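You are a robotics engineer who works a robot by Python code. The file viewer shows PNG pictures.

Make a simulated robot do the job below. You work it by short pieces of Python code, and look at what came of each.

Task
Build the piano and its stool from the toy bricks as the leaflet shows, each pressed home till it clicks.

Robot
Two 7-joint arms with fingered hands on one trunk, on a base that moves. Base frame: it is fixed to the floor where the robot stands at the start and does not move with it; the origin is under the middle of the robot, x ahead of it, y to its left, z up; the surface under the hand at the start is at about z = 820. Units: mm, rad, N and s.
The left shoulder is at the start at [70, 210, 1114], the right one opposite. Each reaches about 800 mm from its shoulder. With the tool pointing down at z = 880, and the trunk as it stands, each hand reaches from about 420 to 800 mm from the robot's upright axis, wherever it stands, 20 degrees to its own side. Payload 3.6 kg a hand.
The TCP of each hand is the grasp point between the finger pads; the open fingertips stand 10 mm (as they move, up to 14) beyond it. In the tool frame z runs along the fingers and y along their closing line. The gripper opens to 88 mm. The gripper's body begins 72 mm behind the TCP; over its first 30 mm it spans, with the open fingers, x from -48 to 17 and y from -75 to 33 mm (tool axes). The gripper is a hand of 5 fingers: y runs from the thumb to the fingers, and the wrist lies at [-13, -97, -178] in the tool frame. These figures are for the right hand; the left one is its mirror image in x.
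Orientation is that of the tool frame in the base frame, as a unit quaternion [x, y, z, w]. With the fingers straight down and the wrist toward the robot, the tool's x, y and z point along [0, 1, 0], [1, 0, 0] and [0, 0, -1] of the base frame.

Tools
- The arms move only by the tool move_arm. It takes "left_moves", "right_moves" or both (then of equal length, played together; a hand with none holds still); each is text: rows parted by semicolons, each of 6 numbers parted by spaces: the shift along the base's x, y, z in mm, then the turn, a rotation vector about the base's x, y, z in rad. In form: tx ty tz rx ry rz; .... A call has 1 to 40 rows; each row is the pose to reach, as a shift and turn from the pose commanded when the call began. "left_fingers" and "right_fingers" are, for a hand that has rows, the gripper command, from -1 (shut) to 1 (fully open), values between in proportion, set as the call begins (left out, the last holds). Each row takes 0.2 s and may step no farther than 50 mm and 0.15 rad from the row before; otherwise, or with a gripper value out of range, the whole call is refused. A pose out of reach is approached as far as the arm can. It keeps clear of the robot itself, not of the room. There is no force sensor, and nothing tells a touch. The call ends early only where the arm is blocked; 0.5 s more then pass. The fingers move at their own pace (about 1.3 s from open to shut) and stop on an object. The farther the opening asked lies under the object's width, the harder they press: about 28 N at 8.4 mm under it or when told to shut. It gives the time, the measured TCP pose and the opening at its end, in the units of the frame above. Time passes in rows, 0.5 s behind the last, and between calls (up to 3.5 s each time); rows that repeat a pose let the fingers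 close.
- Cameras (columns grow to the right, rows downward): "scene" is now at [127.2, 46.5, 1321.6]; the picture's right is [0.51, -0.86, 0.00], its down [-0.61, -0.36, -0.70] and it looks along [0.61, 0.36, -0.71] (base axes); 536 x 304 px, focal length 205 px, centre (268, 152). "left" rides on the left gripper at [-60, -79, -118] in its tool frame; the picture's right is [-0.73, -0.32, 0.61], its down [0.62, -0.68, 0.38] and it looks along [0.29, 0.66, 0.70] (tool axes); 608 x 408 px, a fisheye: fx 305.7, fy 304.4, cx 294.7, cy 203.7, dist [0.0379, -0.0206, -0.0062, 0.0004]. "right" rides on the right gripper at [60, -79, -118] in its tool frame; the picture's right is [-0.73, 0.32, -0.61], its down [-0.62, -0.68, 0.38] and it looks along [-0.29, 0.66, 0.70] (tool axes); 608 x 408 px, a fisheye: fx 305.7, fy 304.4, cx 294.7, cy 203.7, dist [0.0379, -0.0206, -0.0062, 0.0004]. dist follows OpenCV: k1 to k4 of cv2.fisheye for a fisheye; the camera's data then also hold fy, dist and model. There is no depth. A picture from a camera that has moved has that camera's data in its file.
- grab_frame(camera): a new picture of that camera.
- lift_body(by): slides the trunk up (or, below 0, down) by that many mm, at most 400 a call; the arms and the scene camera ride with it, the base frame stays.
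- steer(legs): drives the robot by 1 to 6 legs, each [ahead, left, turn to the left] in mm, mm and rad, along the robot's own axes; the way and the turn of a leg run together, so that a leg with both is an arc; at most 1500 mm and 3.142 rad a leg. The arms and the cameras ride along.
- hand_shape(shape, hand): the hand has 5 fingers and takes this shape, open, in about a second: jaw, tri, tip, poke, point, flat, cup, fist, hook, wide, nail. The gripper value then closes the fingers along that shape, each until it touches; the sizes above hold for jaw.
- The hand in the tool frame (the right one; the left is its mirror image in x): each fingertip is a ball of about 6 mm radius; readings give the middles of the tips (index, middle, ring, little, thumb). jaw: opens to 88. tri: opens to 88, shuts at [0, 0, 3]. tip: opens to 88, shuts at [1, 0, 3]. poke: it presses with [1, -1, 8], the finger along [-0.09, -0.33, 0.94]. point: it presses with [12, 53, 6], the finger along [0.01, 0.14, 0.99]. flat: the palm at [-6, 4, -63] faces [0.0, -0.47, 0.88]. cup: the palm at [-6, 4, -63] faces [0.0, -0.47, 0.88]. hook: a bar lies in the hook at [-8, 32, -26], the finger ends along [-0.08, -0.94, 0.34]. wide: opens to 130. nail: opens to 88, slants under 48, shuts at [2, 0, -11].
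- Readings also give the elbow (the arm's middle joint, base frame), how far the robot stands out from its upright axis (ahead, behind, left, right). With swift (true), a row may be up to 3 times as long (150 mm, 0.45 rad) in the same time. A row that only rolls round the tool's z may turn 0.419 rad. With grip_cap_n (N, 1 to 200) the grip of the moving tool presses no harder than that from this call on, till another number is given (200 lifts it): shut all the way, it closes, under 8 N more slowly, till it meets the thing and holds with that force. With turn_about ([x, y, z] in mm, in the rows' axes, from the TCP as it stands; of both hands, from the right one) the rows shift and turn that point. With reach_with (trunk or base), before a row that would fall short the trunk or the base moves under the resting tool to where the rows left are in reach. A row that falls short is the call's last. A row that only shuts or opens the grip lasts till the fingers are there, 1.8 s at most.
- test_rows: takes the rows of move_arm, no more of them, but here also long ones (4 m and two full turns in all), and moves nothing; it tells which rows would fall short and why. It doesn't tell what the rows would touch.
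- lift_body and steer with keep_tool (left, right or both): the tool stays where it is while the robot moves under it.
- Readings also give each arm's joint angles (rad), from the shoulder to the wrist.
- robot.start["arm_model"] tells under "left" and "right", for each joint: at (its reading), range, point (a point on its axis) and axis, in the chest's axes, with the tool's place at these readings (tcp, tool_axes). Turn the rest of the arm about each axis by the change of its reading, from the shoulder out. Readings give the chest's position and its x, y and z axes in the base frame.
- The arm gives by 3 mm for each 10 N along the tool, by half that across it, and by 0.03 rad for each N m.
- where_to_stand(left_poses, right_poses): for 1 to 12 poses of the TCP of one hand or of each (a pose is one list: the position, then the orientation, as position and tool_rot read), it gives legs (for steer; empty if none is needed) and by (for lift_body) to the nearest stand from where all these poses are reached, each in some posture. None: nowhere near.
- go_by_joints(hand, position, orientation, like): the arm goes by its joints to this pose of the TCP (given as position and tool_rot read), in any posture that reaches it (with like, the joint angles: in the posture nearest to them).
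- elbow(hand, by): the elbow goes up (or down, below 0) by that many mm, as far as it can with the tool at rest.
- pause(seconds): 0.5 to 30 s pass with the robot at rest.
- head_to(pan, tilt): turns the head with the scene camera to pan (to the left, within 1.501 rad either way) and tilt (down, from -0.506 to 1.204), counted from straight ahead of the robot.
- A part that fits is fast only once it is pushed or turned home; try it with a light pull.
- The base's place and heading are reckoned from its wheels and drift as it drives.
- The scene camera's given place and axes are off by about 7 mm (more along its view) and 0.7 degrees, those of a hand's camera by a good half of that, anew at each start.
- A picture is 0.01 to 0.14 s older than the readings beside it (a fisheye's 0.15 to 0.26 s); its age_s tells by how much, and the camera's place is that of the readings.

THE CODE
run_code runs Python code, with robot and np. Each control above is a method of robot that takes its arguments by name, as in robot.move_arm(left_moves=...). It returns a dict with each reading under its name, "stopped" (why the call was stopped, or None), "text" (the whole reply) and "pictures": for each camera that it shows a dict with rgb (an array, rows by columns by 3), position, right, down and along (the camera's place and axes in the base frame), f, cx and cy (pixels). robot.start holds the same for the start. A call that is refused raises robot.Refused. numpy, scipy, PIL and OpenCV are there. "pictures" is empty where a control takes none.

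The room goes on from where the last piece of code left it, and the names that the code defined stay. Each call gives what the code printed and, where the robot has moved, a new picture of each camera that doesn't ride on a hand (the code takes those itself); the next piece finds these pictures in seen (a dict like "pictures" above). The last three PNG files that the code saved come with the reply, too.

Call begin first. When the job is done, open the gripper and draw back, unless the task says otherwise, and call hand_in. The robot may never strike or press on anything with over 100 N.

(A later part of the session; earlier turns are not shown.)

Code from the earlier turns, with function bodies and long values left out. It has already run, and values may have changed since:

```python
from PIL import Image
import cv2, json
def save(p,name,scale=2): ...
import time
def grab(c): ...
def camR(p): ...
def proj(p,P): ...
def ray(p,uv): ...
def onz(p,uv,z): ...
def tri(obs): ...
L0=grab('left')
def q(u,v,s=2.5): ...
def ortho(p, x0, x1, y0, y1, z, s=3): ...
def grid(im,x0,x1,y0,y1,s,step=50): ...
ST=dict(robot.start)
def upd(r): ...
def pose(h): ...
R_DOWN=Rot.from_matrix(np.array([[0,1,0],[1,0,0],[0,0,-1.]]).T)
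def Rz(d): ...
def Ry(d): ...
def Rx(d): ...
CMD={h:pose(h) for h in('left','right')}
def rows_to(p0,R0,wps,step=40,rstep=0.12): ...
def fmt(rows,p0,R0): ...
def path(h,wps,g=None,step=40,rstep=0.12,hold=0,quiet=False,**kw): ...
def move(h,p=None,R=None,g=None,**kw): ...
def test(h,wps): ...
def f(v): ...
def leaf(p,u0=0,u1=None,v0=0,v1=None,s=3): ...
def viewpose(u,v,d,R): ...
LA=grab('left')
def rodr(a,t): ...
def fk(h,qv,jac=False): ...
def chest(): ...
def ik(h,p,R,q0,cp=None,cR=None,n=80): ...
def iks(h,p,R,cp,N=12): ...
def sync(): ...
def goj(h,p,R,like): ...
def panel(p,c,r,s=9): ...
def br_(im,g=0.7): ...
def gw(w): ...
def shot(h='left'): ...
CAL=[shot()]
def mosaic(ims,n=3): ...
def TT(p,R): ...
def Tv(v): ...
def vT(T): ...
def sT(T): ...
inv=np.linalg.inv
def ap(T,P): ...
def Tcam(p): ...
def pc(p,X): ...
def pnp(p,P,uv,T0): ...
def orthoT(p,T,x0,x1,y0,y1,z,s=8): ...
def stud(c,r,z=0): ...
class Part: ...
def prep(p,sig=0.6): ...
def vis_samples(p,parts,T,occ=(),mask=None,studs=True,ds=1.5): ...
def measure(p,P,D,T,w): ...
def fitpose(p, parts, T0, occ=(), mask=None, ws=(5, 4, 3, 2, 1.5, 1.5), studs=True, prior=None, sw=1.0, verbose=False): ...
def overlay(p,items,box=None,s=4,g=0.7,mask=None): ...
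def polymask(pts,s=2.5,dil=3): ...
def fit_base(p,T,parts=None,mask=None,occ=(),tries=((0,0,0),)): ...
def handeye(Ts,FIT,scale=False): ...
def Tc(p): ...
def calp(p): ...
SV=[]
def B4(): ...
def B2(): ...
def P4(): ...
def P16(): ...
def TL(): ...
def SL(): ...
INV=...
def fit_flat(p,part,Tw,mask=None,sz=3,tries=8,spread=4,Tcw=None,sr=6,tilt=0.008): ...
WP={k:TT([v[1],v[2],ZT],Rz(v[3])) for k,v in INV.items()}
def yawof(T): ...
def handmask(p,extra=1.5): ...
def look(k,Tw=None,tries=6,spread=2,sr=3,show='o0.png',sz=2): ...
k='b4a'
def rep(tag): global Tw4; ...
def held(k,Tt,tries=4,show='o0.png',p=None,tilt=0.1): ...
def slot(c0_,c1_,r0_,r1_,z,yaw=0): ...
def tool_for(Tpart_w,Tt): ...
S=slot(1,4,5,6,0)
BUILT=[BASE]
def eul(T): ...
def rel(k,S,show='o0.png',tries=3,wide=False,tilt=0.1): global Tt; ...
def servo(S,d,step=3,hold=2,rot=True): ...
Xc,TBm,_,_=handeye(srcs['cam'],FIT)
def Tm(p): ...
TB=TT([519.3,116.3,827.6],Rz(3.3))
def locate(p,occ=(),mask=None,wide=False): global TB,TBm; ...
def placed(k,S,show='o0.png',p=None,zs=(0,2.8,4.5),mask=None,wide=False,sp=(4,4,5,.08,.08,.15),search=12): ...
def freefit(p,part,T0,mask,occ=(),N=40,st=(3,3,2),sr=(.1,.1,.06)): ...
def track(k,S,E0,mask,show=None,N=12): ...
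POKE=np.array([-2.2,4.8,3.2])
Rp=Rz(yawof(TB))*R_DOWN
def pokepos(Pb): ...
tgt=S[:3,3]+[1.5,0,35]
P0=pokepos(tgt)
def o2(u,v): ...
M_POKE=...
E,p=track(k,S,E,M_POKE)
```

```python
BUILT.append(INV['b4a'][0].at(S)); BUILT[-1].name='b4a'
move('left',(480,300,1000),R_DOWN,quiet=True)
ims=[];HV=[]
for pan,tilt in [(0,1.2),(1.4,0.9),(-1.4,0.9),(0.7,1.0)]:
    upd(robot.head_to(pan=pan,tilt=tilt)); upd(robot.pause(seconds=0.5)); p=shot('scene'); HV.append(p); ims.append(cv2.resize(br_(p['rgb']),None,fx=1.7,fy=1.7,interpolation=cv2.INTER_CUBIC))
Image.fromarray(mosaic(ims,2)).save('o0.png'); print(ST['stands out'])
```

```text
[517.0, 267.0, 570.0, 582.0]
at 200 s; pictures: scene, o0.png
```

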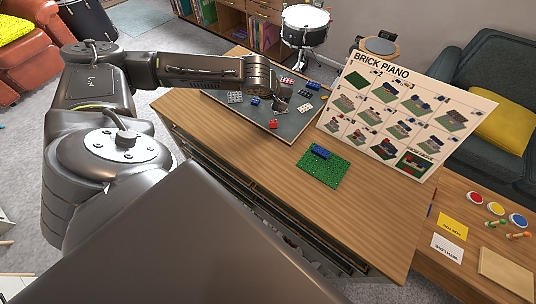

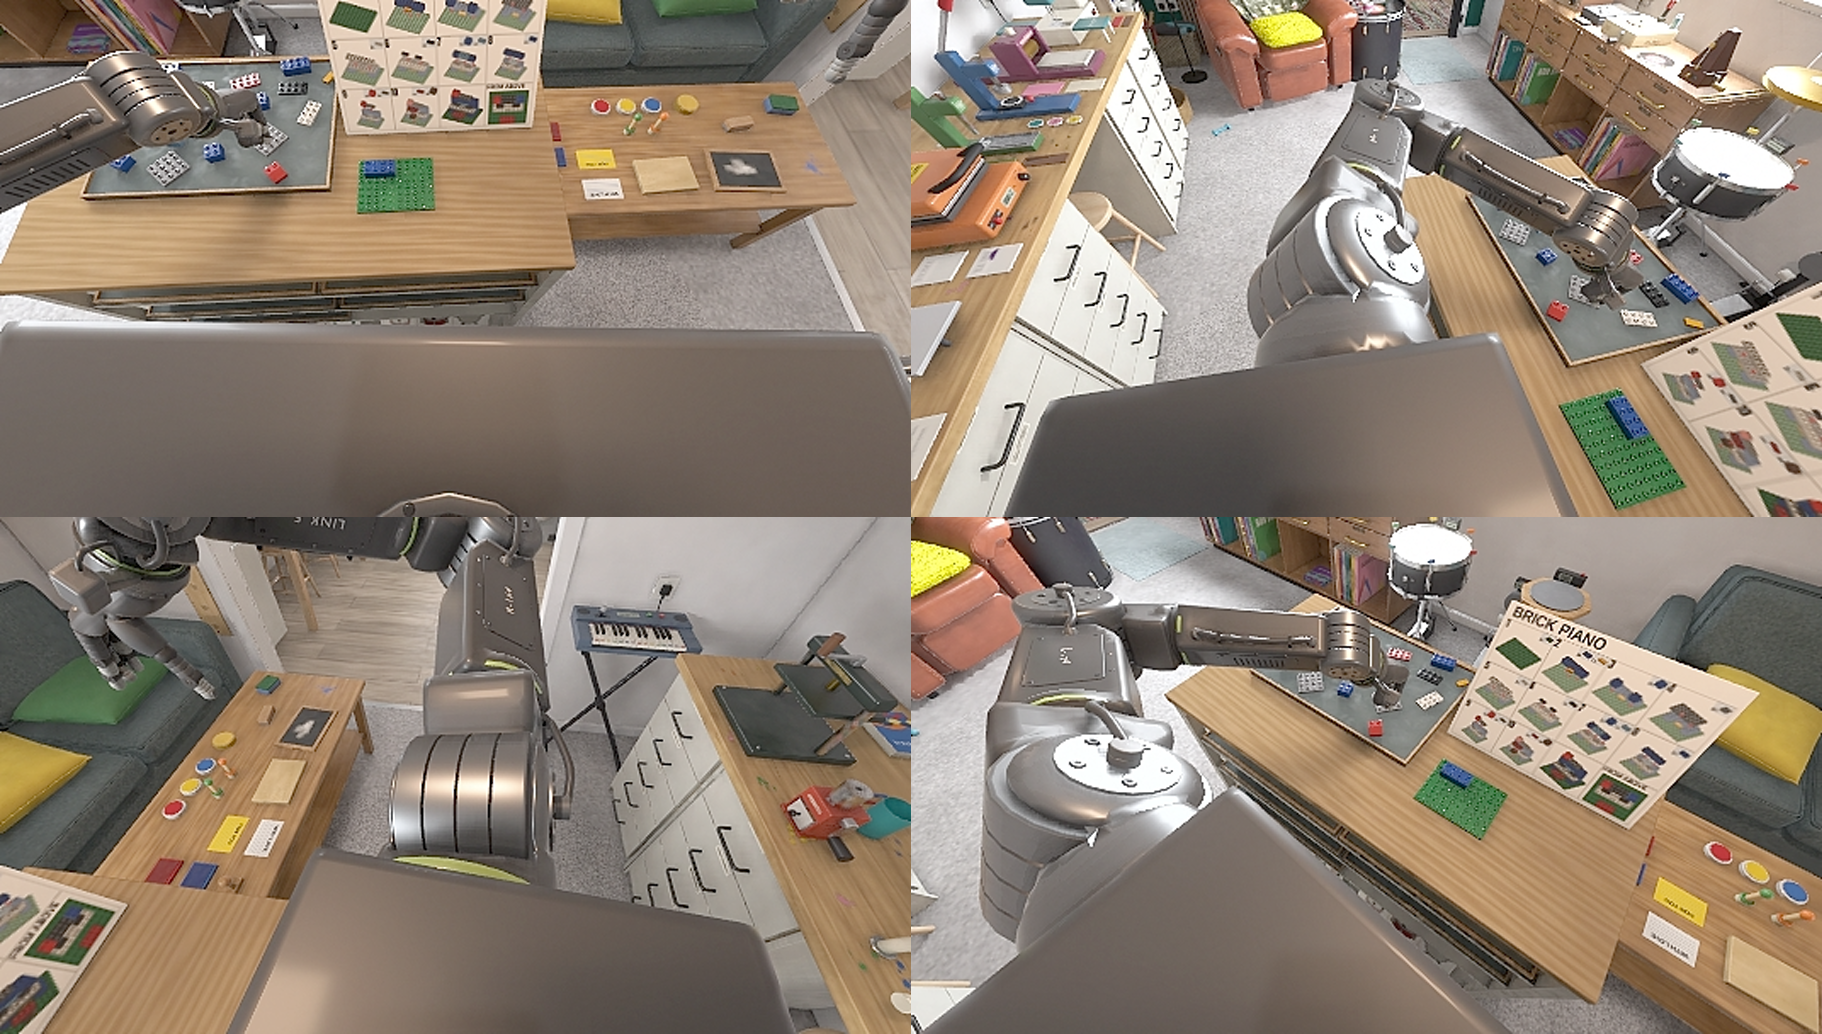

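```python
def hv(i,u,v): return np.array([(u-911*(i%2))/1.7,(v-517*(i//2))/1.7])
print('rear cab floor L',onz(HV[1],[hv(1,1155,383),hv(1,1162,330),hv(1,1178,232),hv(1,1188,150)],0))
print('rear top L',onz(HV[1],[hv(1,930,500),hv(1,1070,200),hv(1,1140,30)],900))
print('rear cab floor R',onz(HV[2],[hv(2,630,910),hv(2,612,790)],0))
print('rear top R',onz(HV[2],[hv(2,678,660),hv(2,850,1010)],900))
print('stool',onz(HV[1],[hv(1,1165,250),hv(1,1158,300)],0))
print('table edge',onz(HV[0],[hv(0,574,267),hv(0,2,290),hv(0,300,280)],820))
print('low table',onz(HV[2],[hv(2,372,752)],0), onz(HV[0],[hv(0,735,248)],0))
sync(); print(pose('right')[0],ST['right_joint angles'],ST['chest position'])
tpr=np.array([450,-330,1100.])
for r in iks('right',tpr,R_DOWN,chest()[0],25): print('  ',r[0],round(r[2],2),r[3])
```

```text
rear cab floor L [[-731.39  723.96    0.  ]
 [-748.05  976.22    0.  ]
 [-772.72 1609.7     0.  ]
 [-828.58 2431.32    0.  ]]
rear top L [[-518.75  217.74  900.  ]
 [-539.95  835.62  900.  ]
 [-619.26 1968.93  900.  ]]
rear cab floor R [[ -571.34  -657.14     0.  ]
 [ -561.4  -1280.83     0.  ]]
rear top R [[ -415.58 -1062.47   900.  ]
 [ -466.    -217.62   900.  ]]
stool [[-822.2  1481.49    0.  ]
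 [-798.02 1150.46    0.  ]]
table edge [[ 340.81 -231.12  820.  ]
 [ 295.38  862.42  820.  ]
 [ 314.76  298.87  820.  ]]
low table [[  766.5 -1320.7     0. ]] [[  726.47 -1271.7      0.  ]]
[ 409.7 -317.  1250. ] [2.904, 1.445, -2.4, 2.269, -1.604, 1.41, -2.349] [2.6, -0.9, 1281.2]
   [-0.26  1.98  0.05  2.25  1.13 -0.73  1.09] 0.26 [ 130.53 -494.08 1392.44]
   [ 1.6   1.51 -1.61  2.25  1.09 -1.1   0.86] 0.26 [ 118.55 -517.49 1280.85]
   [-0.26  2.01  0.03  2.25 -2.02  0.7  -2.03] 0.26 [ 132.12 -490.79 1399.6 ]
   [ 1.17  1.5  -1.17  2.25 -2.06  1.13 -2.3 ] 0.26 [ 118.5  -517.38 1272.78]
   [ 0.68  1.47 -0.65  2.25  1.07 -1.17  0.81] 0.24 [ 118.7  -516.59 1258.03]
   [ 2.36 -0.32  2.4   2.25  2.02  0.89  1.11] 0.08 [ 295.65 -135.93 1476.91]
   [ 2.34 -0.33  2.39  2.25 -1.12 -0.9  -2.02] 0.07 [ 297.25 -132.33 1473.58]
at 200 s; pictures: none, as the robot has not moved
```

```python
goj('right',(450,-330,1150),R_DOWN,[1.6,1.51,-1.61,2.25,1.09,-1.1,0.86])
RV=[]
for P_,R_ in [((380,-250,1000),Rz(60)*R_DOWN),((300,-100,950),Rz(80)*Ry(15)*R_DOWN),((230,-380,950),Rz(80)*Ry(15)*R_DOWN)]:
    t=test('right',[(P_,R_)]).split('\n')[0]
    if 'every' not in t: print(P_,t); continue
    move('right',P_,R_,hold=2); RV.append(shot('right')); print(ST['right_joint angles'])
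Image.fromarray(mosaic([br_(p['rgb']) for p in RV],3)).save('o0.png')
```

```text
[ 450.3 -329.4 1150.4] [1.977, 1.506, -1.805, 2.236, 1.25, -1.213, 0.792] [113.3, -515.1, 1290.0]
right at [ 381.5 -249.1 1001.1] err [1.5 0.9 1.1] roterr(deg) [ 0.03  0.11 -0.13] w 87.7
[1.609, 1.485, -1.976, 2.227, 1.606, -0.67, -0.422]
right at [300.9 -99.2 947.8] err [ 0.9  0.8 -2.2] roterr(deg) [-0.02 -0.19 -0.28] w 87.7
[1.515, 0.841, -2.059, 2.393, 1.021, -0.88, 0.298]
right at [ 230.2 -380.5  950.3] err [ 0.2 -0.5  0.3] roterr(deg) [ 0.01 -0.01  0.28] w 87.7
[1.559, 1.962, -2.075, 2.279, 1.607, -1.007, -1.196]
at 210 s; pictures: scene, o0.png
```

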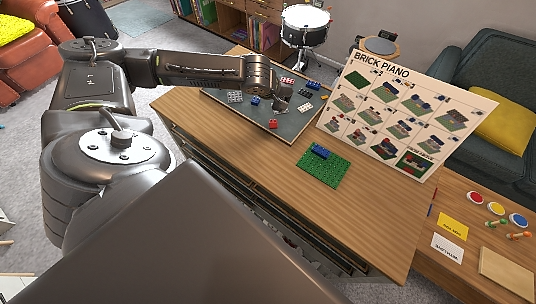

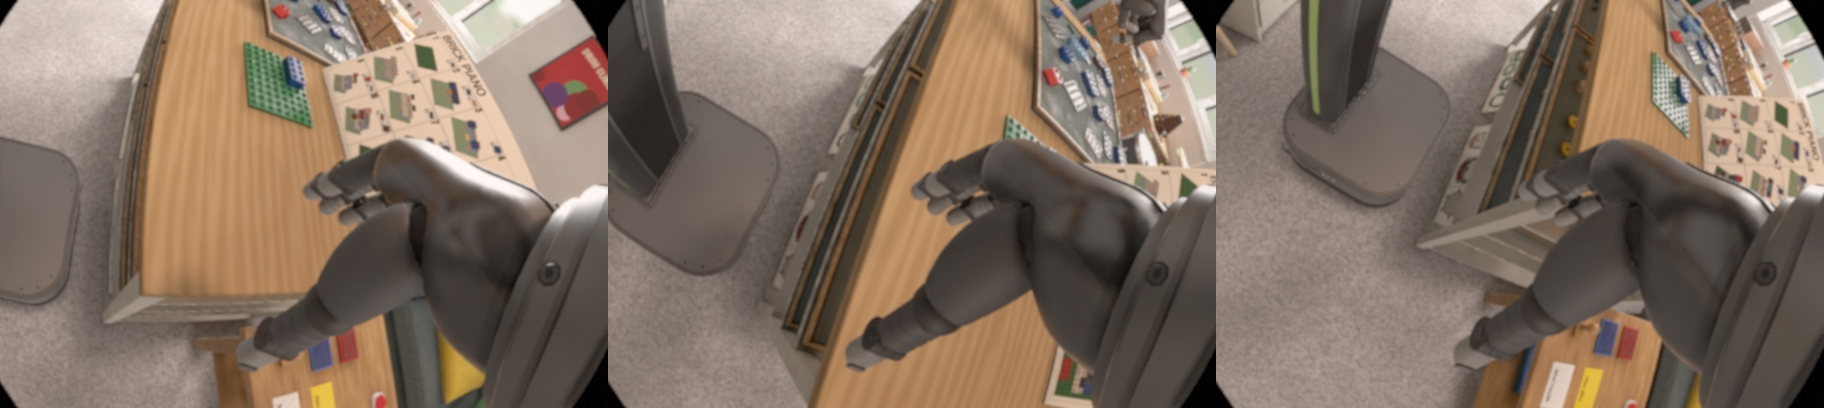

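```python
a=(-400,600,-500,500)
ims=[grid(br_(ortho(p,*a,z,0.6)),*a,0.6,100) for z in(100,170) for p in RV]
Image.fromarray(mosaic(ims,3)).save('o0.png')
print(onz(RV[0],[[104,322]],0),onz(RV[2],[[1416-1216,246]],0),tri([(RV[0],np.array([104,322])),(RV[2],np.array([200,246]))]))
```

```text
[[ 349.34 -232.05    0.  ]] [[ 350.57 -239.2     0.  ]] (array([ 352.78, -233.  ,  -24.87]), [array([0.6, 0.7]), array([-0.2, -0.8])])
at 210 s; pictures: o0.png
```

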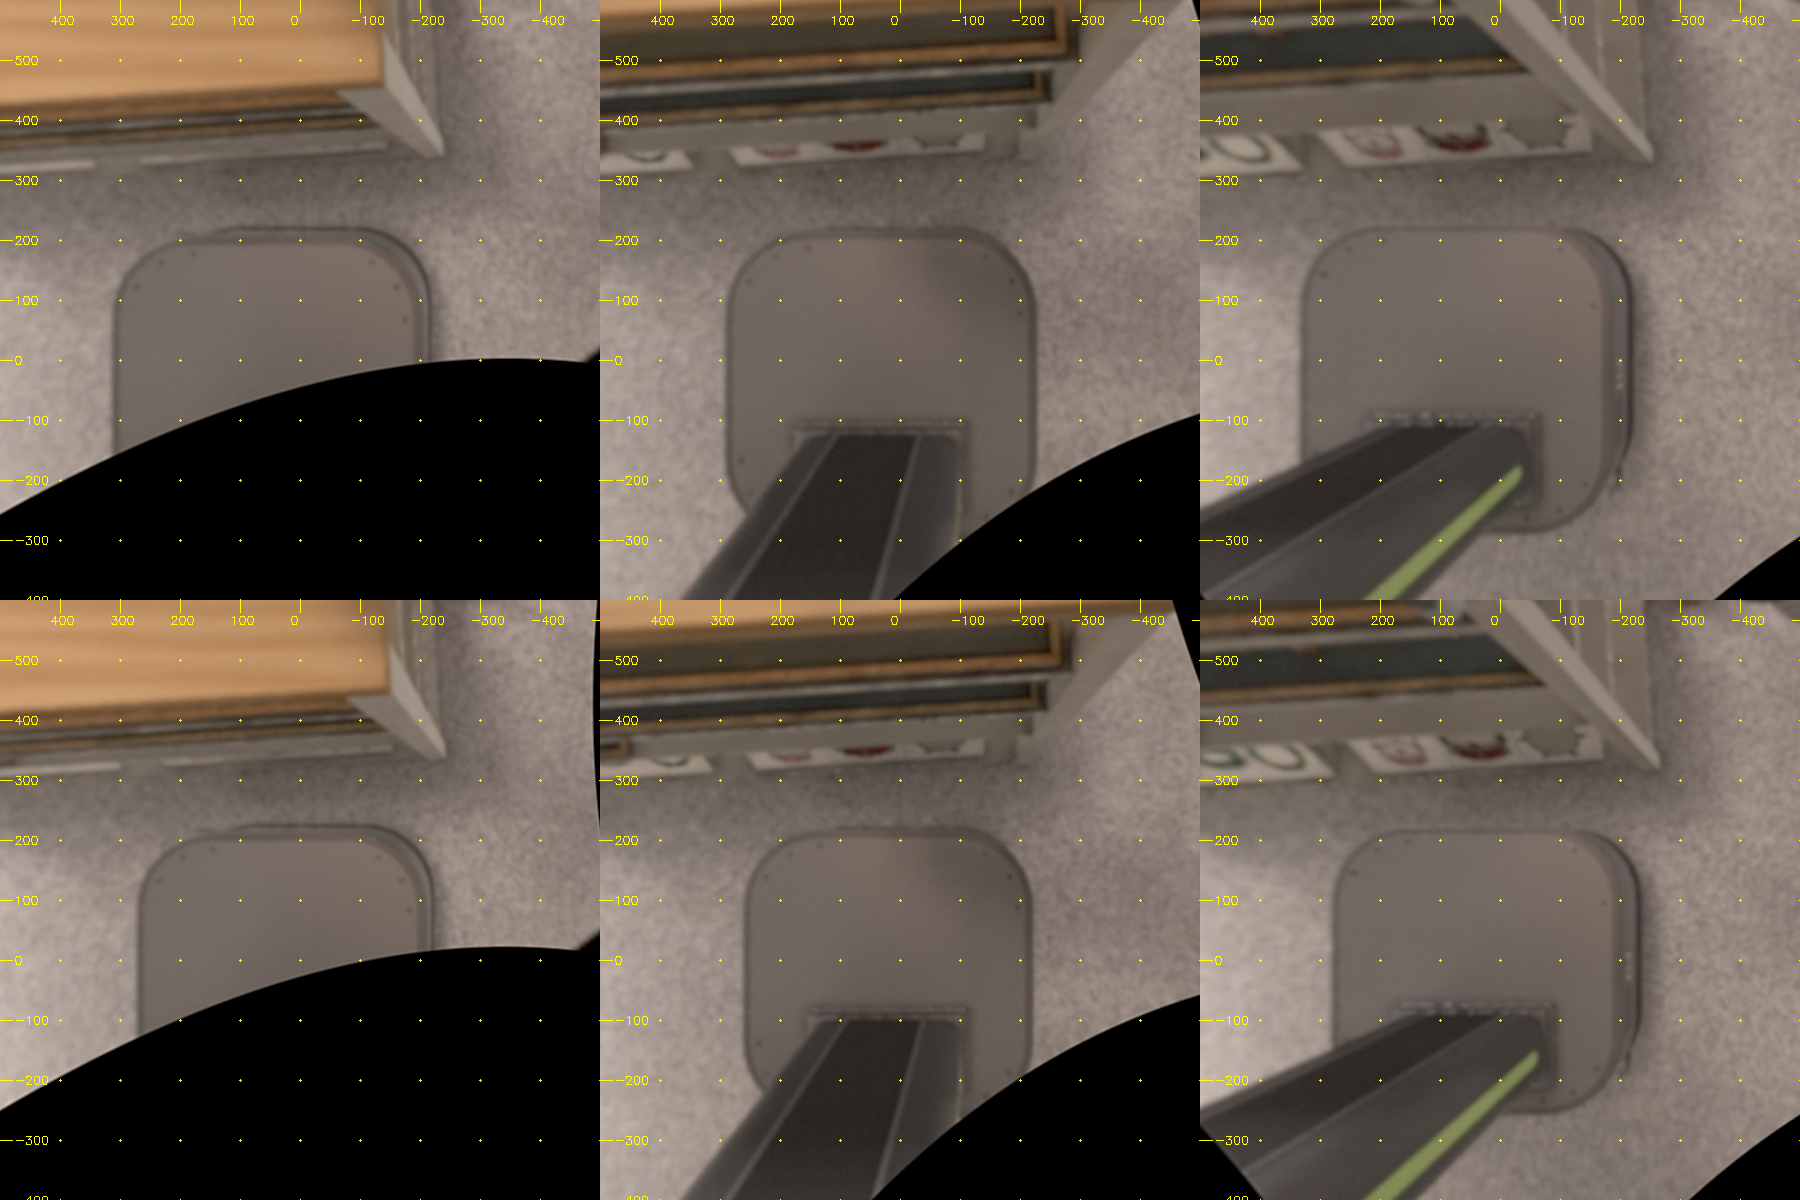

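```python
move('right',(400,-280,1150),Rz(20)*R_DOWN,quiet=True)
print(ST['right_joint angles'],ST['right_elbow'])
r=upd(robot.elbow(hand='right',by=-200)); print(ST['right_joint angles'],ST['right_elbow'],ST['stands out'])
def edge_x(y): return 329-0.042*y
def xmax(y,hd):
    a=np.radians(hd-2.4); ext=max(100*(abs(np.cos(a))+abs(np.sin(a)))+120+25, 0)
    return edge_x(y+150)-ext-12
def plan(poses,hds=(0,-20,-40,-60),ys=range(-100,701,100),zs=(1100,1190,1280),top=6):
    out=[]; q0=[1.3,0.8,-1.8,1.4,0.9,-0.7,0.6]
    for hd in hds:
        for y in ys:
            for x in sorted({min(0,xmax(y,hd)),xmax(y,hd)}):
                for z in zs:
                    cp=np.array([x+2,y,z]); cR=Rz(hd).as_matrix(); sh=cp+cR@[68,208,0]
                    d=[np.linalg.norm(np.array(p)+R.apply([13,-97,-178])-sh) for p,R in poses]
                    if max(d)>585 or min(d)<330: continue
                    m=9;qq=q0
                    for p,R in poses:
                        qq,e,mg,el=ik('left',p,R,qq,cp,cR,40)
                        m=min(m,mg if e<1.5 else -1)
                    if m>0: out.append((min(m,0.45)-abs(hd)/600-x/2000,round(x),y,hd,z,round(m,2),np.round(qq,2).tolist()))
    return sorted(out,reverse=True)[:top]
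t=time.time()
for o in plan([((811,297,835),Rz(-26)*R_DOWN),((811,297,880),Rz(-26)*R_DOWN)]): print(o)
print(time.time()-t)
```

```text
[1.775, 1.583, -1.569, 2.398, 1.417, -1.141, 0.525] [91.8, -520.9, 1284.3]
[1.775, 1.583, -1.569, 2.398, 1.417, -1.138, 0.524] [93.9, -517.6, 1282.4] [517.0, 267.0, 570.0, 583.0]
(np.float64(0.403297487164796), 27, 200, -20, 1100, np.float64(0.52), [1.42, 0.73, -1.42, 0.86, 1.43, -0.9, 0.03])
(np.float64(0.40119748716479603), 31, 100, -20, 1100, np.float64(0.51), [1.39, 0.9, -1.38, 0.86, 1.57, -0.91, -0.2])
(0.38333333333333336, 0, 400, -40, 1100, np.float64(0.5), [1.43, 0.82, -1.44, 0.86, 1.27, -0.91, 0.36])
(0.38333333333333336, 0, 300, -40, 1190, np.float64(0.71), [1.19, 1.01, -1.39, 0.92, 1.35, -0.71, 0.23])
(0.38333333333333336, 0, 300, -40, 1100, np.float64(0.52), [1.39, 1.08, -1.42, 1.05, 1.35, -0.89, 0.26])
(0.38333333333333336, 0, 200, -40, 1190, np.float64(0.75), [1.11, 1.19, -1.35, 0.95, 1.57, -0.66, -0.02])
6.140737533569336
at 213 s; pictures: scene
```

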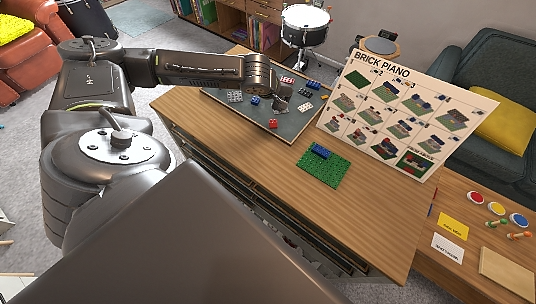

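```python
def stand(): x,y,h=ST['robot x, y, heading']; return x,y,np.degrees(h)
def rw(p):  # robot frame -> base frame
    x,y,h=stand(); return Rz(h).apply(p)+[x,y,0]
def carry(z=1000,yaw=0):
    x,y,h=stand(); p0,R0=CMD['left']
    if p0[2]<z-60: move('left',[p0[0],p0[1],min(z,p0[2]+70)],step=20,quiet=True)
    move('left',rw([460,260,z]),Rz(h+yaw)*R_DOWN,quiet=True)
def set_trunk(z):
    dz=z-ST['chest position'][2]
    if abs(dz)<25: return
    if dz<0 and CMD['left'][0][2]+dz<930:
        upd(robot.lift_body(by=dz,keep_tool='left'))
    else: upd(robot.lift_body(by=dz))
    sync()
def goto(x,y,hd,z=None):
    x0,y0,h0=stand(); legs=[]
    def tr(h): d=Rz(-h).apply([x-x0,y-y0,0]); return [float(d[0]),float(d[1]),0]
    turn=[0,0,float(np.radians(hd-h0))]
    legs=[turn,tr(hd)] if x>=x0-3 else [tr(h0),turn]
    legs=[l for l in legs if abs(l[0])+abs(l[1])>4 or abs(l[2])>0.01]
    if z is not None and z>ST['chest position'][2]: set_trunk(z)
    if legs:
        r=upd(robot.steer(legs=legs)); sync()
        if r.get('stopped'): print(r['text'])
    if z is not None: set_trunk(z)
    print('stand',np.round(stand(),1),ST['chest position'],'left',pose('left')[0],ST['left_joint angles'])
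upd(robot.head_to(pan=0.7,tilt=0.75))
r=upd(robot.hand_shape(shape='tip',hand='left'))
carry(1030)
goto(0,250,-40,1190)
move('left',g=gw(44),hold=2,quiet=True)
R_=Rz(-26)*R_DOWN
wps=[((700,400,940),R_),((780,330,900),R_)]
print(test('left',wps).split('\n')[0])
```

```text
stand [ -1.8 258.2 -39.2] [0.1, 254.6, 1190.6] left [519.5 167.8 943.2] [0.96, 1.271, -1.152, 2.271, 0.771, -1.208, 1.075]
every row is in reach
at 224 s; pictures: scene
```

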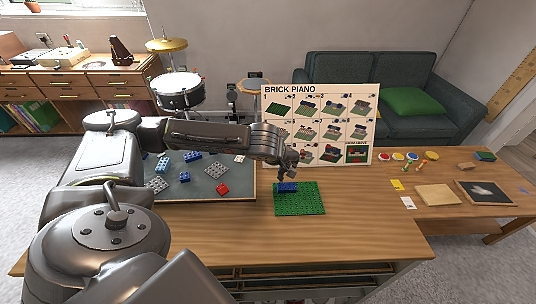

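```python
c1=tri([(calp(SV[0]),np.array([1131/3+130,478/3])),(calp(CAL[0]),q(612,572))]); print(c1)
c1b=tri([(calp(SV[0]),np.array([1131/3+130,478/3])),(LA,q(808,727,2)),(L0,q(1088,234))]); print(c1b)
c2=tri([(calp(CAL[0]),q(113,130)),(LA,q(398,163,2))]); print(c2)
move('left',(620,350,940),Rz(-35)*R_DOWN,quiet=True); p=shot(); save(p,'o0.png',2)
```

```text
(array([647.18, 236.43, 821.09]), [array([-0.5, -1.7]), array([0.3, 1.3])])
(array([644.25, 237.36, 825.01]), [array([ 1. , -1.2]), array([-0.7, -0.4]), array([0.1, 0.6])])
(array([ 799.57,  253.02, 1085.67]), [array([ 0.1, -0.1]), array([-0.2,  0.1])])
at 226 s; pictures: scene, o0.png
```

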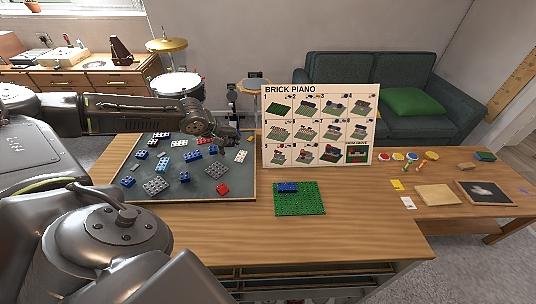

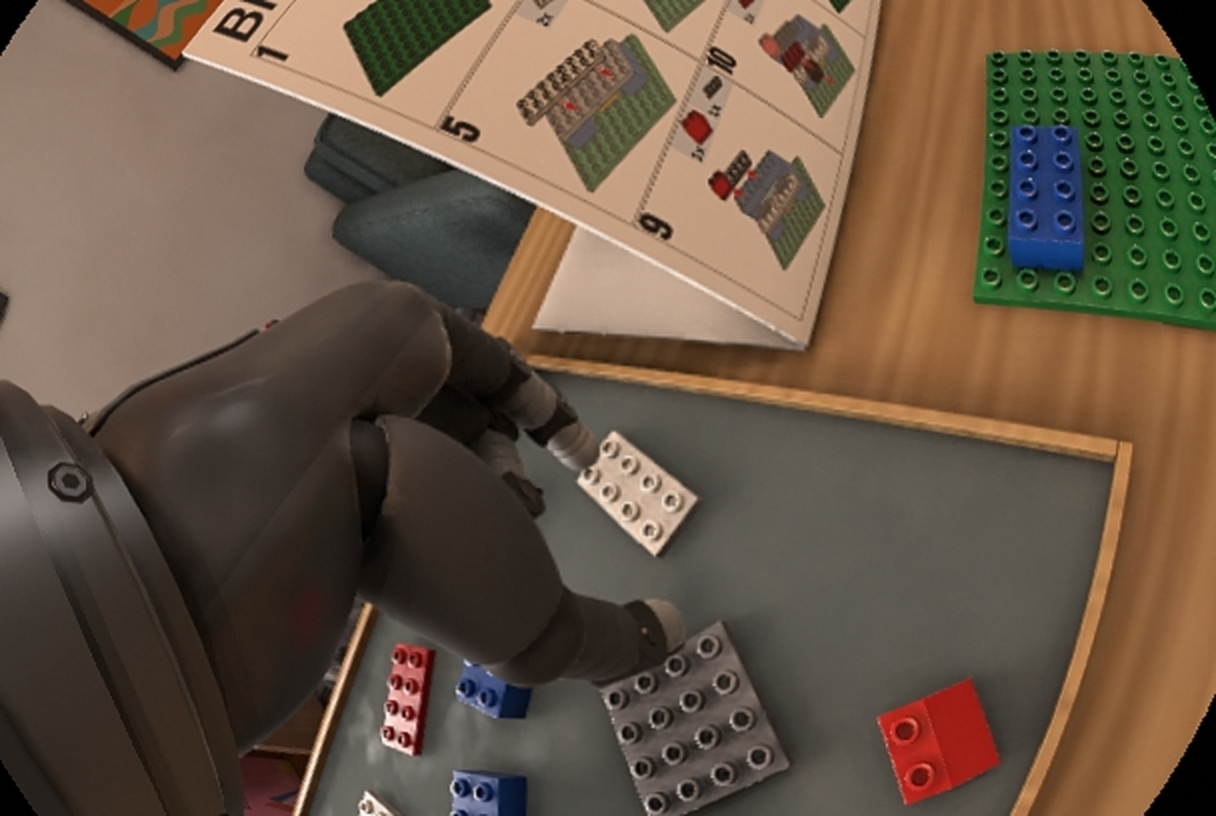

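```python
def flat(T,z=None): return TT([T[0,3],T[1,3],T[2,3] if z is None else z],Rz(yawof(T)))
def drift(k,p=None,spread=8,tries=12):
    p=shot() if p is None else p
    Tw,inf,T=fit_flat(p,INV[k][0],WP[k],handmask(p),tries=tries,spread=spread,sr=2,sz=1.5)
    D=flat(Tw,0)@inv(flat(WP[k],0)); print('drift via',k,(Tw-WP[k])[:3,3],round(yawof(D),2),'inl',round(inf['inl'],2))
    if inf['inl']>0.65:
        for j in WP: WP[j]=D@WP[j]
for j in WP: WP[j][2,3]=827.5
drift('g1',p)
path('left',[((740,345,900),Rz(-40)*R_DOWN),((790,335,870),Rz(-40)*R_DOWN,20)],hold=2)
k='or'; Tw,inf,p=look(k,spread=4,tries=10)
a=(740,880,250,400)
Image.fromarray(mosaic([grid(br_(ortho(calp(p),*a,z,5)),*a,5,20) for z in(827.5,842)],2)).save('o1.png')
```

```text
drift via g1 [0.24 6.3  2.41] 0.09 inl 0.88
left at [789.9 332.7 868.8] err [-0.1 -2.3 -1.2] roterr(deg) [ 0.1   0.05 -0.1 ] w 43.4
or [810.79 303.66 828.93] rot [-0.11 -0.05 61.9 ] 96 0.74 0.27 [0.19 0.83 1.12]
at 228 s; pictures: scene, o0.png, o1.png
```

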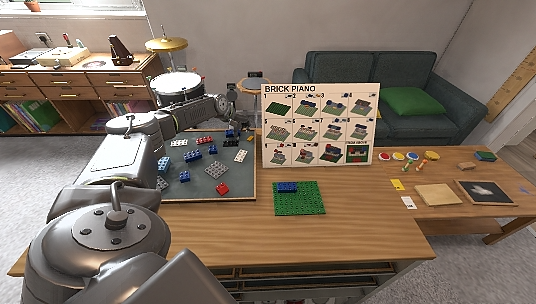

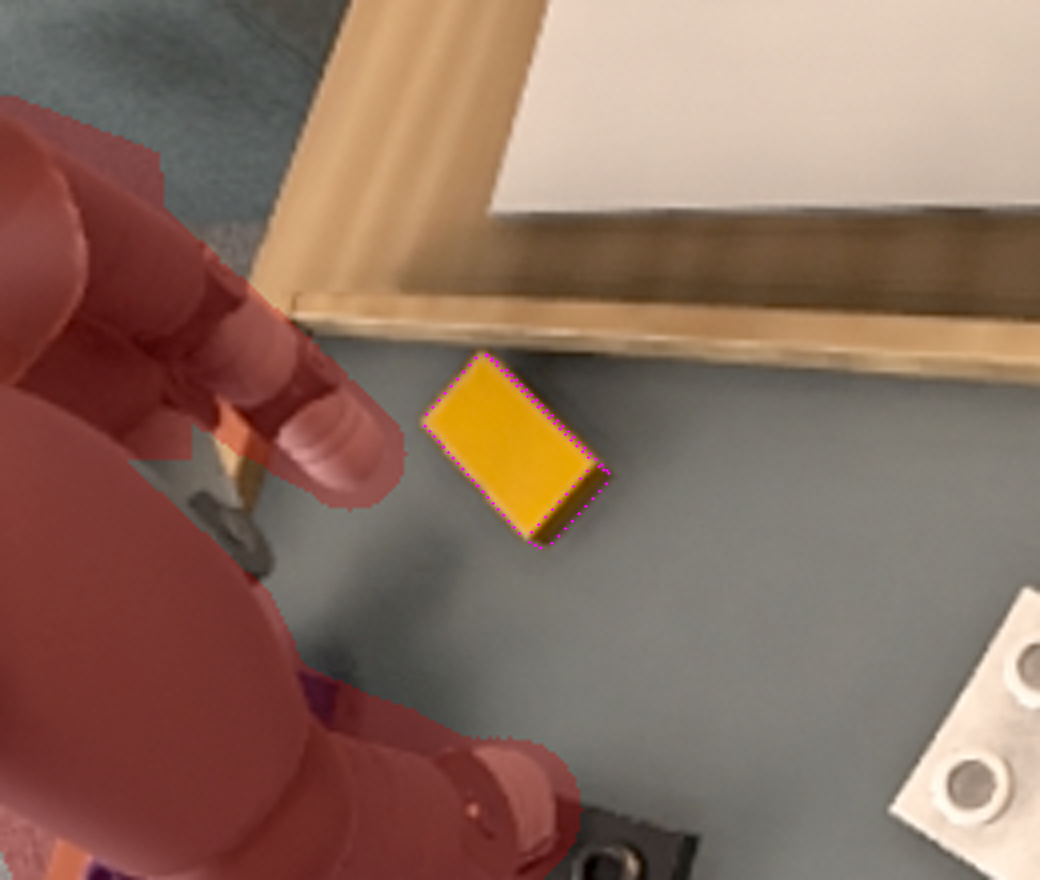

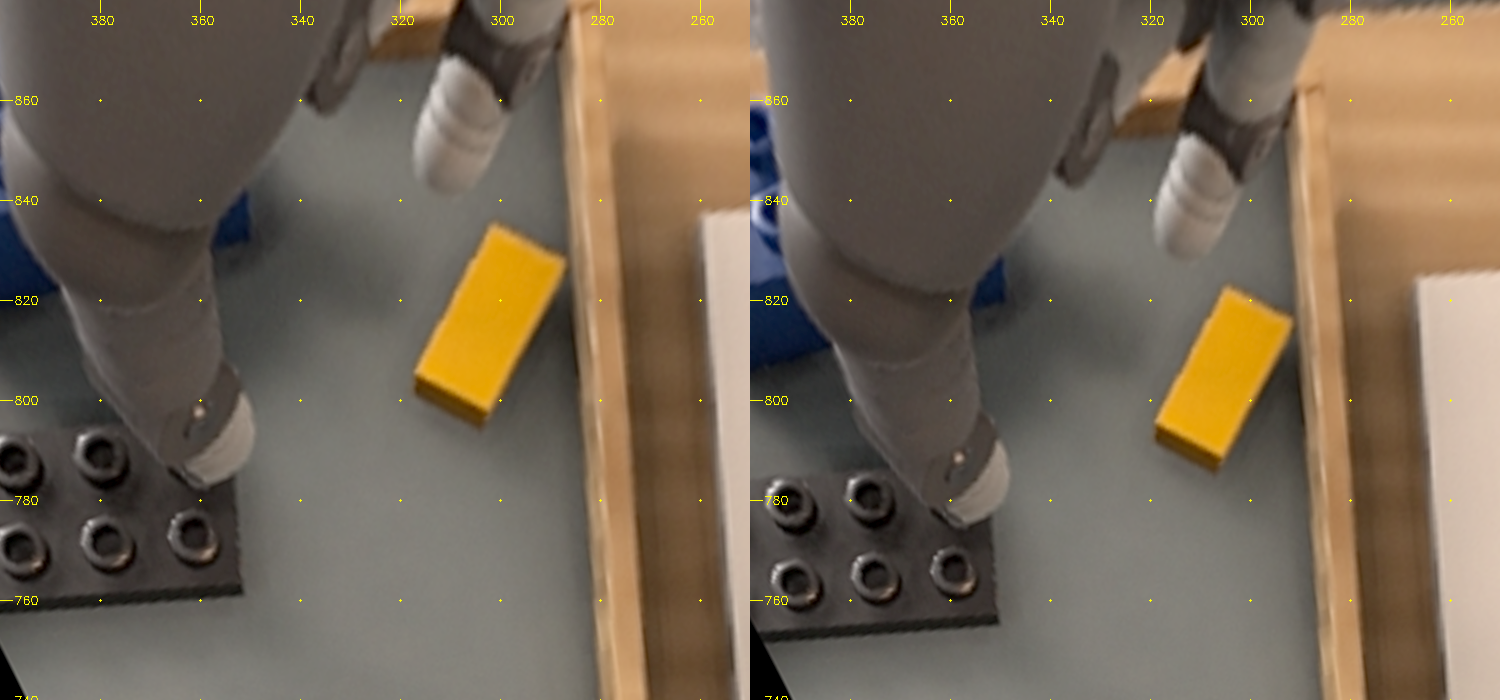

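```python
def ucen(p,k,Tw):
    return pc(p,ap(inv(Tc(p))@Tw,[0,0,3]))
c=Tw[:3,3].copy(); c[2]=828; yw=yawof(Tw)-90; R_=Rz(yw)*R_DOWN
BIAS=np.array([0.5,1.6,0])
move('left',g=gw(40),hold=2,quiet=True)
g0=c-R_.apply(BIAS)+R_.apply([2,0,0])
path('left',[(g0+[0,0,40],R_,15),(g0+[0,0,22],R_,6)],hold=2,quiet=True)
Tw,inf,p=look(k,Tw,tries=4,spread=1.5,sr=1,sz=0.5); print(p['tips'][[0,4]]); print('in tool',sT(inv(TT(*CMD['left']))@Tw))
```

```text
or [810.21 304.47 829.02] rot [-0.17 -0.15 62.18] 85 0.81 0.22 [0.21 0.28 0.45]
[[  0.3  25.    3. ]
 [  0.6 -27.6   2.1]]
in tool [-1.06  0.71 20.98] rot [179.83   0.15  -0.28]
at 231 s; pictures: scene, o0.png
```

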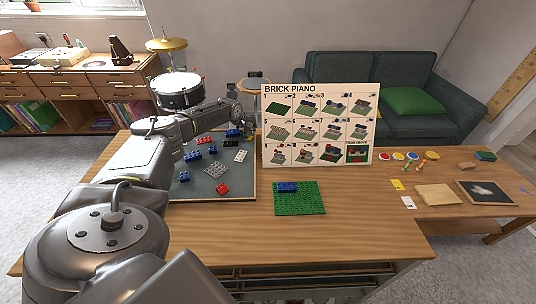

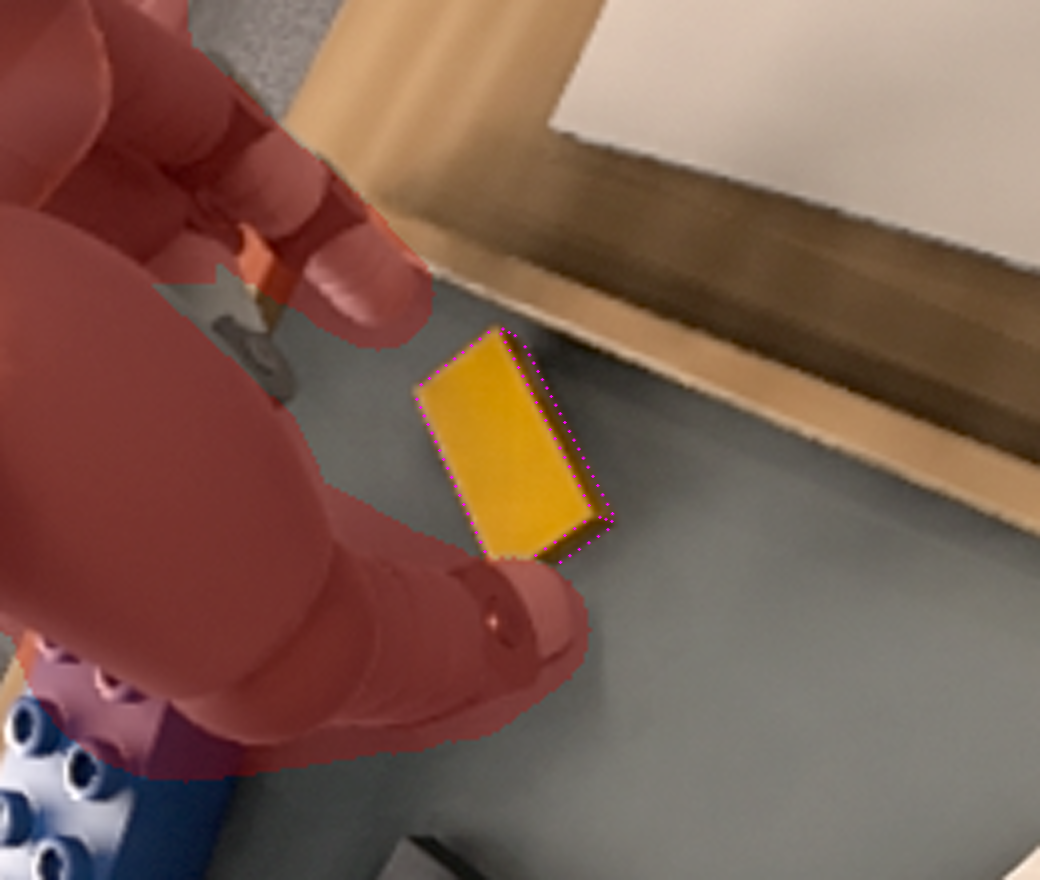

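```python
import io,contextlib
def quiet(f,*a,**kw):
    with contextlib.redirect_stdout(io.StringIO()): return f(*a,**kw)
c=Tw[:3,3].copy(); c[2]=828
g0=c-R_.apply(BIAS)+R_.apply([2,0,0])
for h in(15,13,11.5,10,8.5,7):
    move('left',g0+[0,0,h],step=2.5,hold=1,quiet=True)
    T2,inf,p=quiet(look,k,Tw,tries=2,spread=1,sr=1,sz=1)
    print(h,'meas z %.1f'%pose('left')[0][2],'uv',ucen(p,k,T2),'exp',ucen(p,k,Tw),(inv(TT(*CMD['left']))@T2)[:3,3],round(inf['inl'],2),p['tips'][[0,4]].tolist())
```

```text
15 meas z 839.1 uv [318.36 265.55] exp [318.26 265.57] [-1.64  1.46 13.78] 0.86 [[0.3, 25.0, 3.0], [0.6, -27.6, 2.1]]
13 meas z 837.5 uv [315.51 263.85] exp [316.16 264.71] [-1.59  1.95 11.47] 0.9 [[0.3, 25.0, 3.0], [0.6, -27.6, 2.1]]
11.5 meas z 837.3 uv [314.15 263.4 ] exp [314.55 264.05] [-1.53  1.95 10.28] 0.9 [[0.4, 26.3, 2.8], [0.6, -27.6, 2.1]]
10 meas z 837.1 uv [312.87 262.14] exp [312.93 263.39] [-1.63  2.4   9.27] 0.92 [[-0.9, 25.2, 3.0], [0.6, -27.6, 2.1]]
8.5 meas z 837.1 uv [312.78 262.58] exp [311.28 262.71] [-1.96  1.58  8.22] 0.83 [[-0.9, 25.2, 3.0], [0.6, -27.6, 2.1]]
7 meas z 837.0 uv [312.82 263.05] exp [309.6  262.02] [-2.47  0.53  6.9 ] 0.82 [[-0.9, 25.2, 3.0], [0.6, -27.6, 2.1]]
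at 234 s; pictures: scene, o0.png
```

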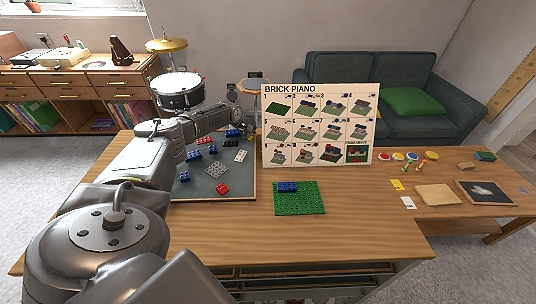

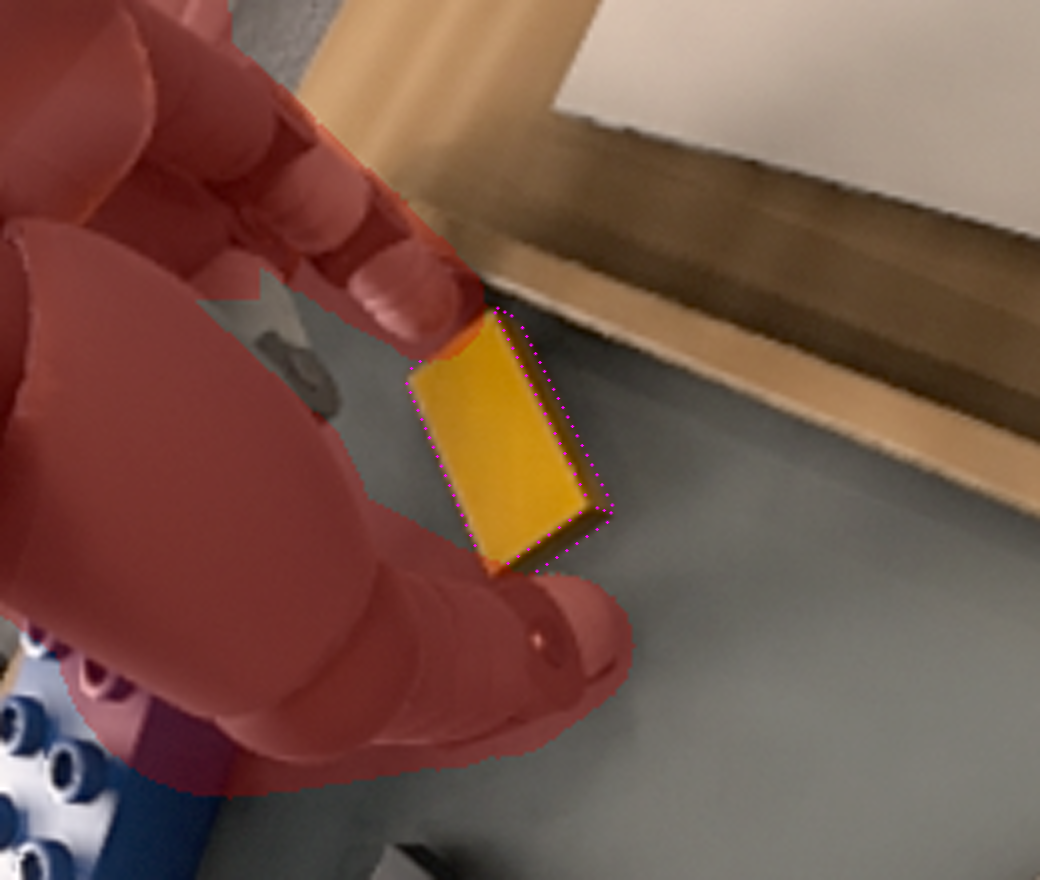

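```python
def crop(p,box=(220,160,420,350),s=3,items=()): return overlay(p,list(items),box,s)
move('left',g0+[0,0,10],step=2.5,hold=1,quiet=True)
ims=[]
move('left',g=-1,hold=8,quiet=True,grip_cap_n=5); p=shot(); ims.append(crop(p)); print(ST['left_grip_width'],p['tips'][[0,4]].tolist())
upd(robot.pause(seconds=1)); p=shot(); ims.append(crop(p)); print(ST['left_grip_width'],p['tips'][[0,4]].tolist())
Tt=inv(TT(*CMD['left']))@Tw; Tt[2,3]=9.3
move('left',g0+[0,0,16],step=3,hold=2,quiet=True); p=shot(); ims.append(crop(p)); print(ST['left_grip_width'],p['tips'][[0,4]].tolist())
Image.fromarray(mosaic(ims,3)).save('o1.png')
```

```text
17.1 [[-0.9, 8.5, 1.5], [-0.7, -10.2, 0.7]]
15.4 [[-2.9, 6.8, 0.7], [-0.2, -8.6, 0.6]]
0.0 [[-1.2, 4.9, 3.1], [-0.4, -7.2, 3.0]]
at 240 s; pictures: scene, o1.png
```

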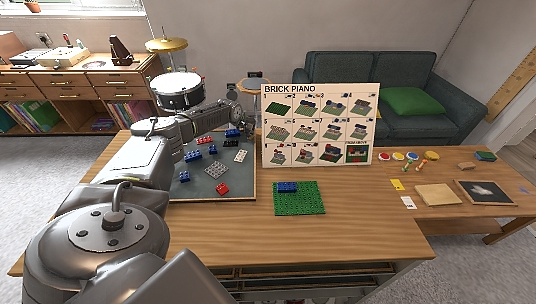

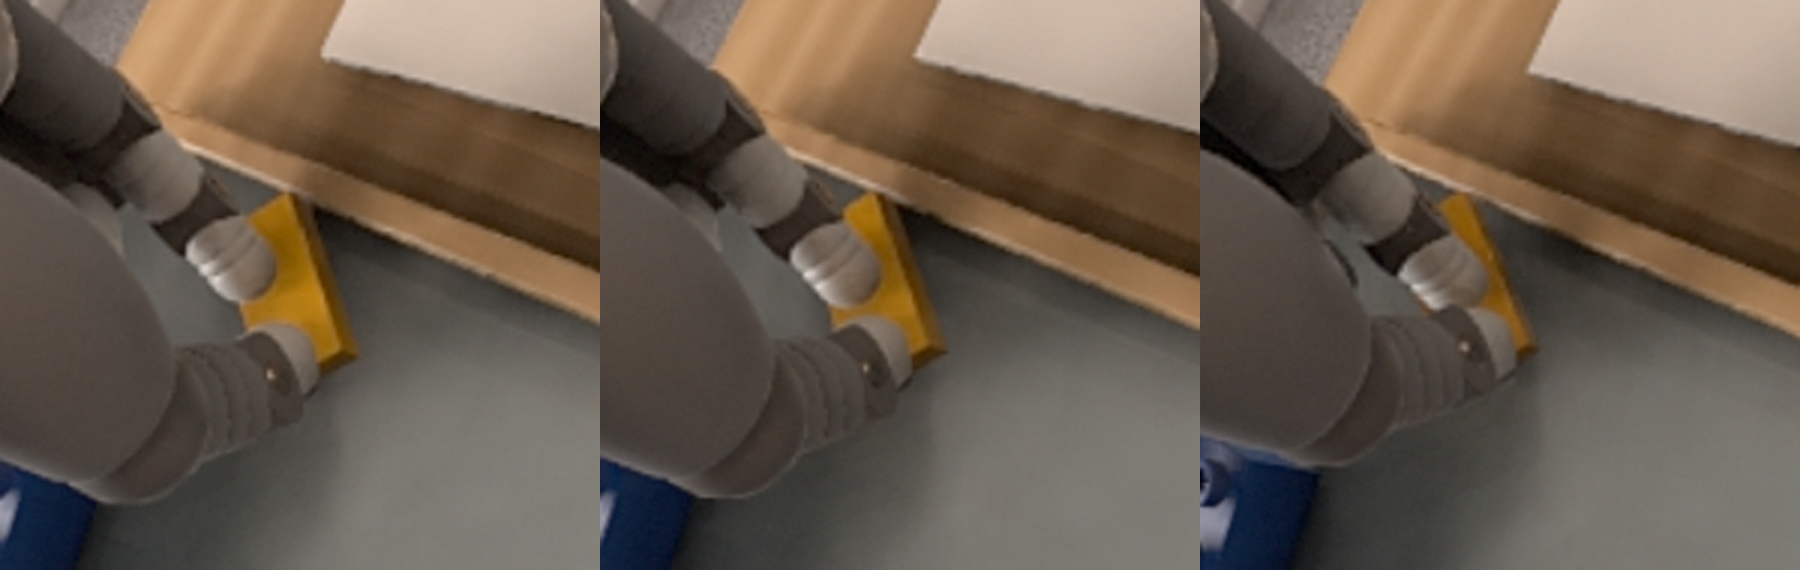

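```python
ims=[]
move('left',g0+[0,0,12],step=2,hold=1,quiet=True); p=shot(); ims.append(crop(p))
move('left',g0+[-28,14,12],step=3,hold=1,quiet=True); p=shot(); ims.append(crop(p))
move('left',g0+[-28,14,35],step=4,hold=1,quiet=True)
move('left',g=gw(44),hold=3,quiet=True); p=shot(); ims.append(crop(p))
Image.fromarray(mosaic(ims,3)).save('o1.png')
Tw,inf,p=look(k,TT([-28,14,0],np.eye(3))@Tw,tries=14,spread=5,sr=12,sz=0.5)
```

```text
or [786.78 321.74 829.05] rot [-0.18 -0.14 64.94] 85 0.02 0.35 [0.93 1.56 0.5 ]
at 247 s; pictures: scene, o1.png, o0.png
```

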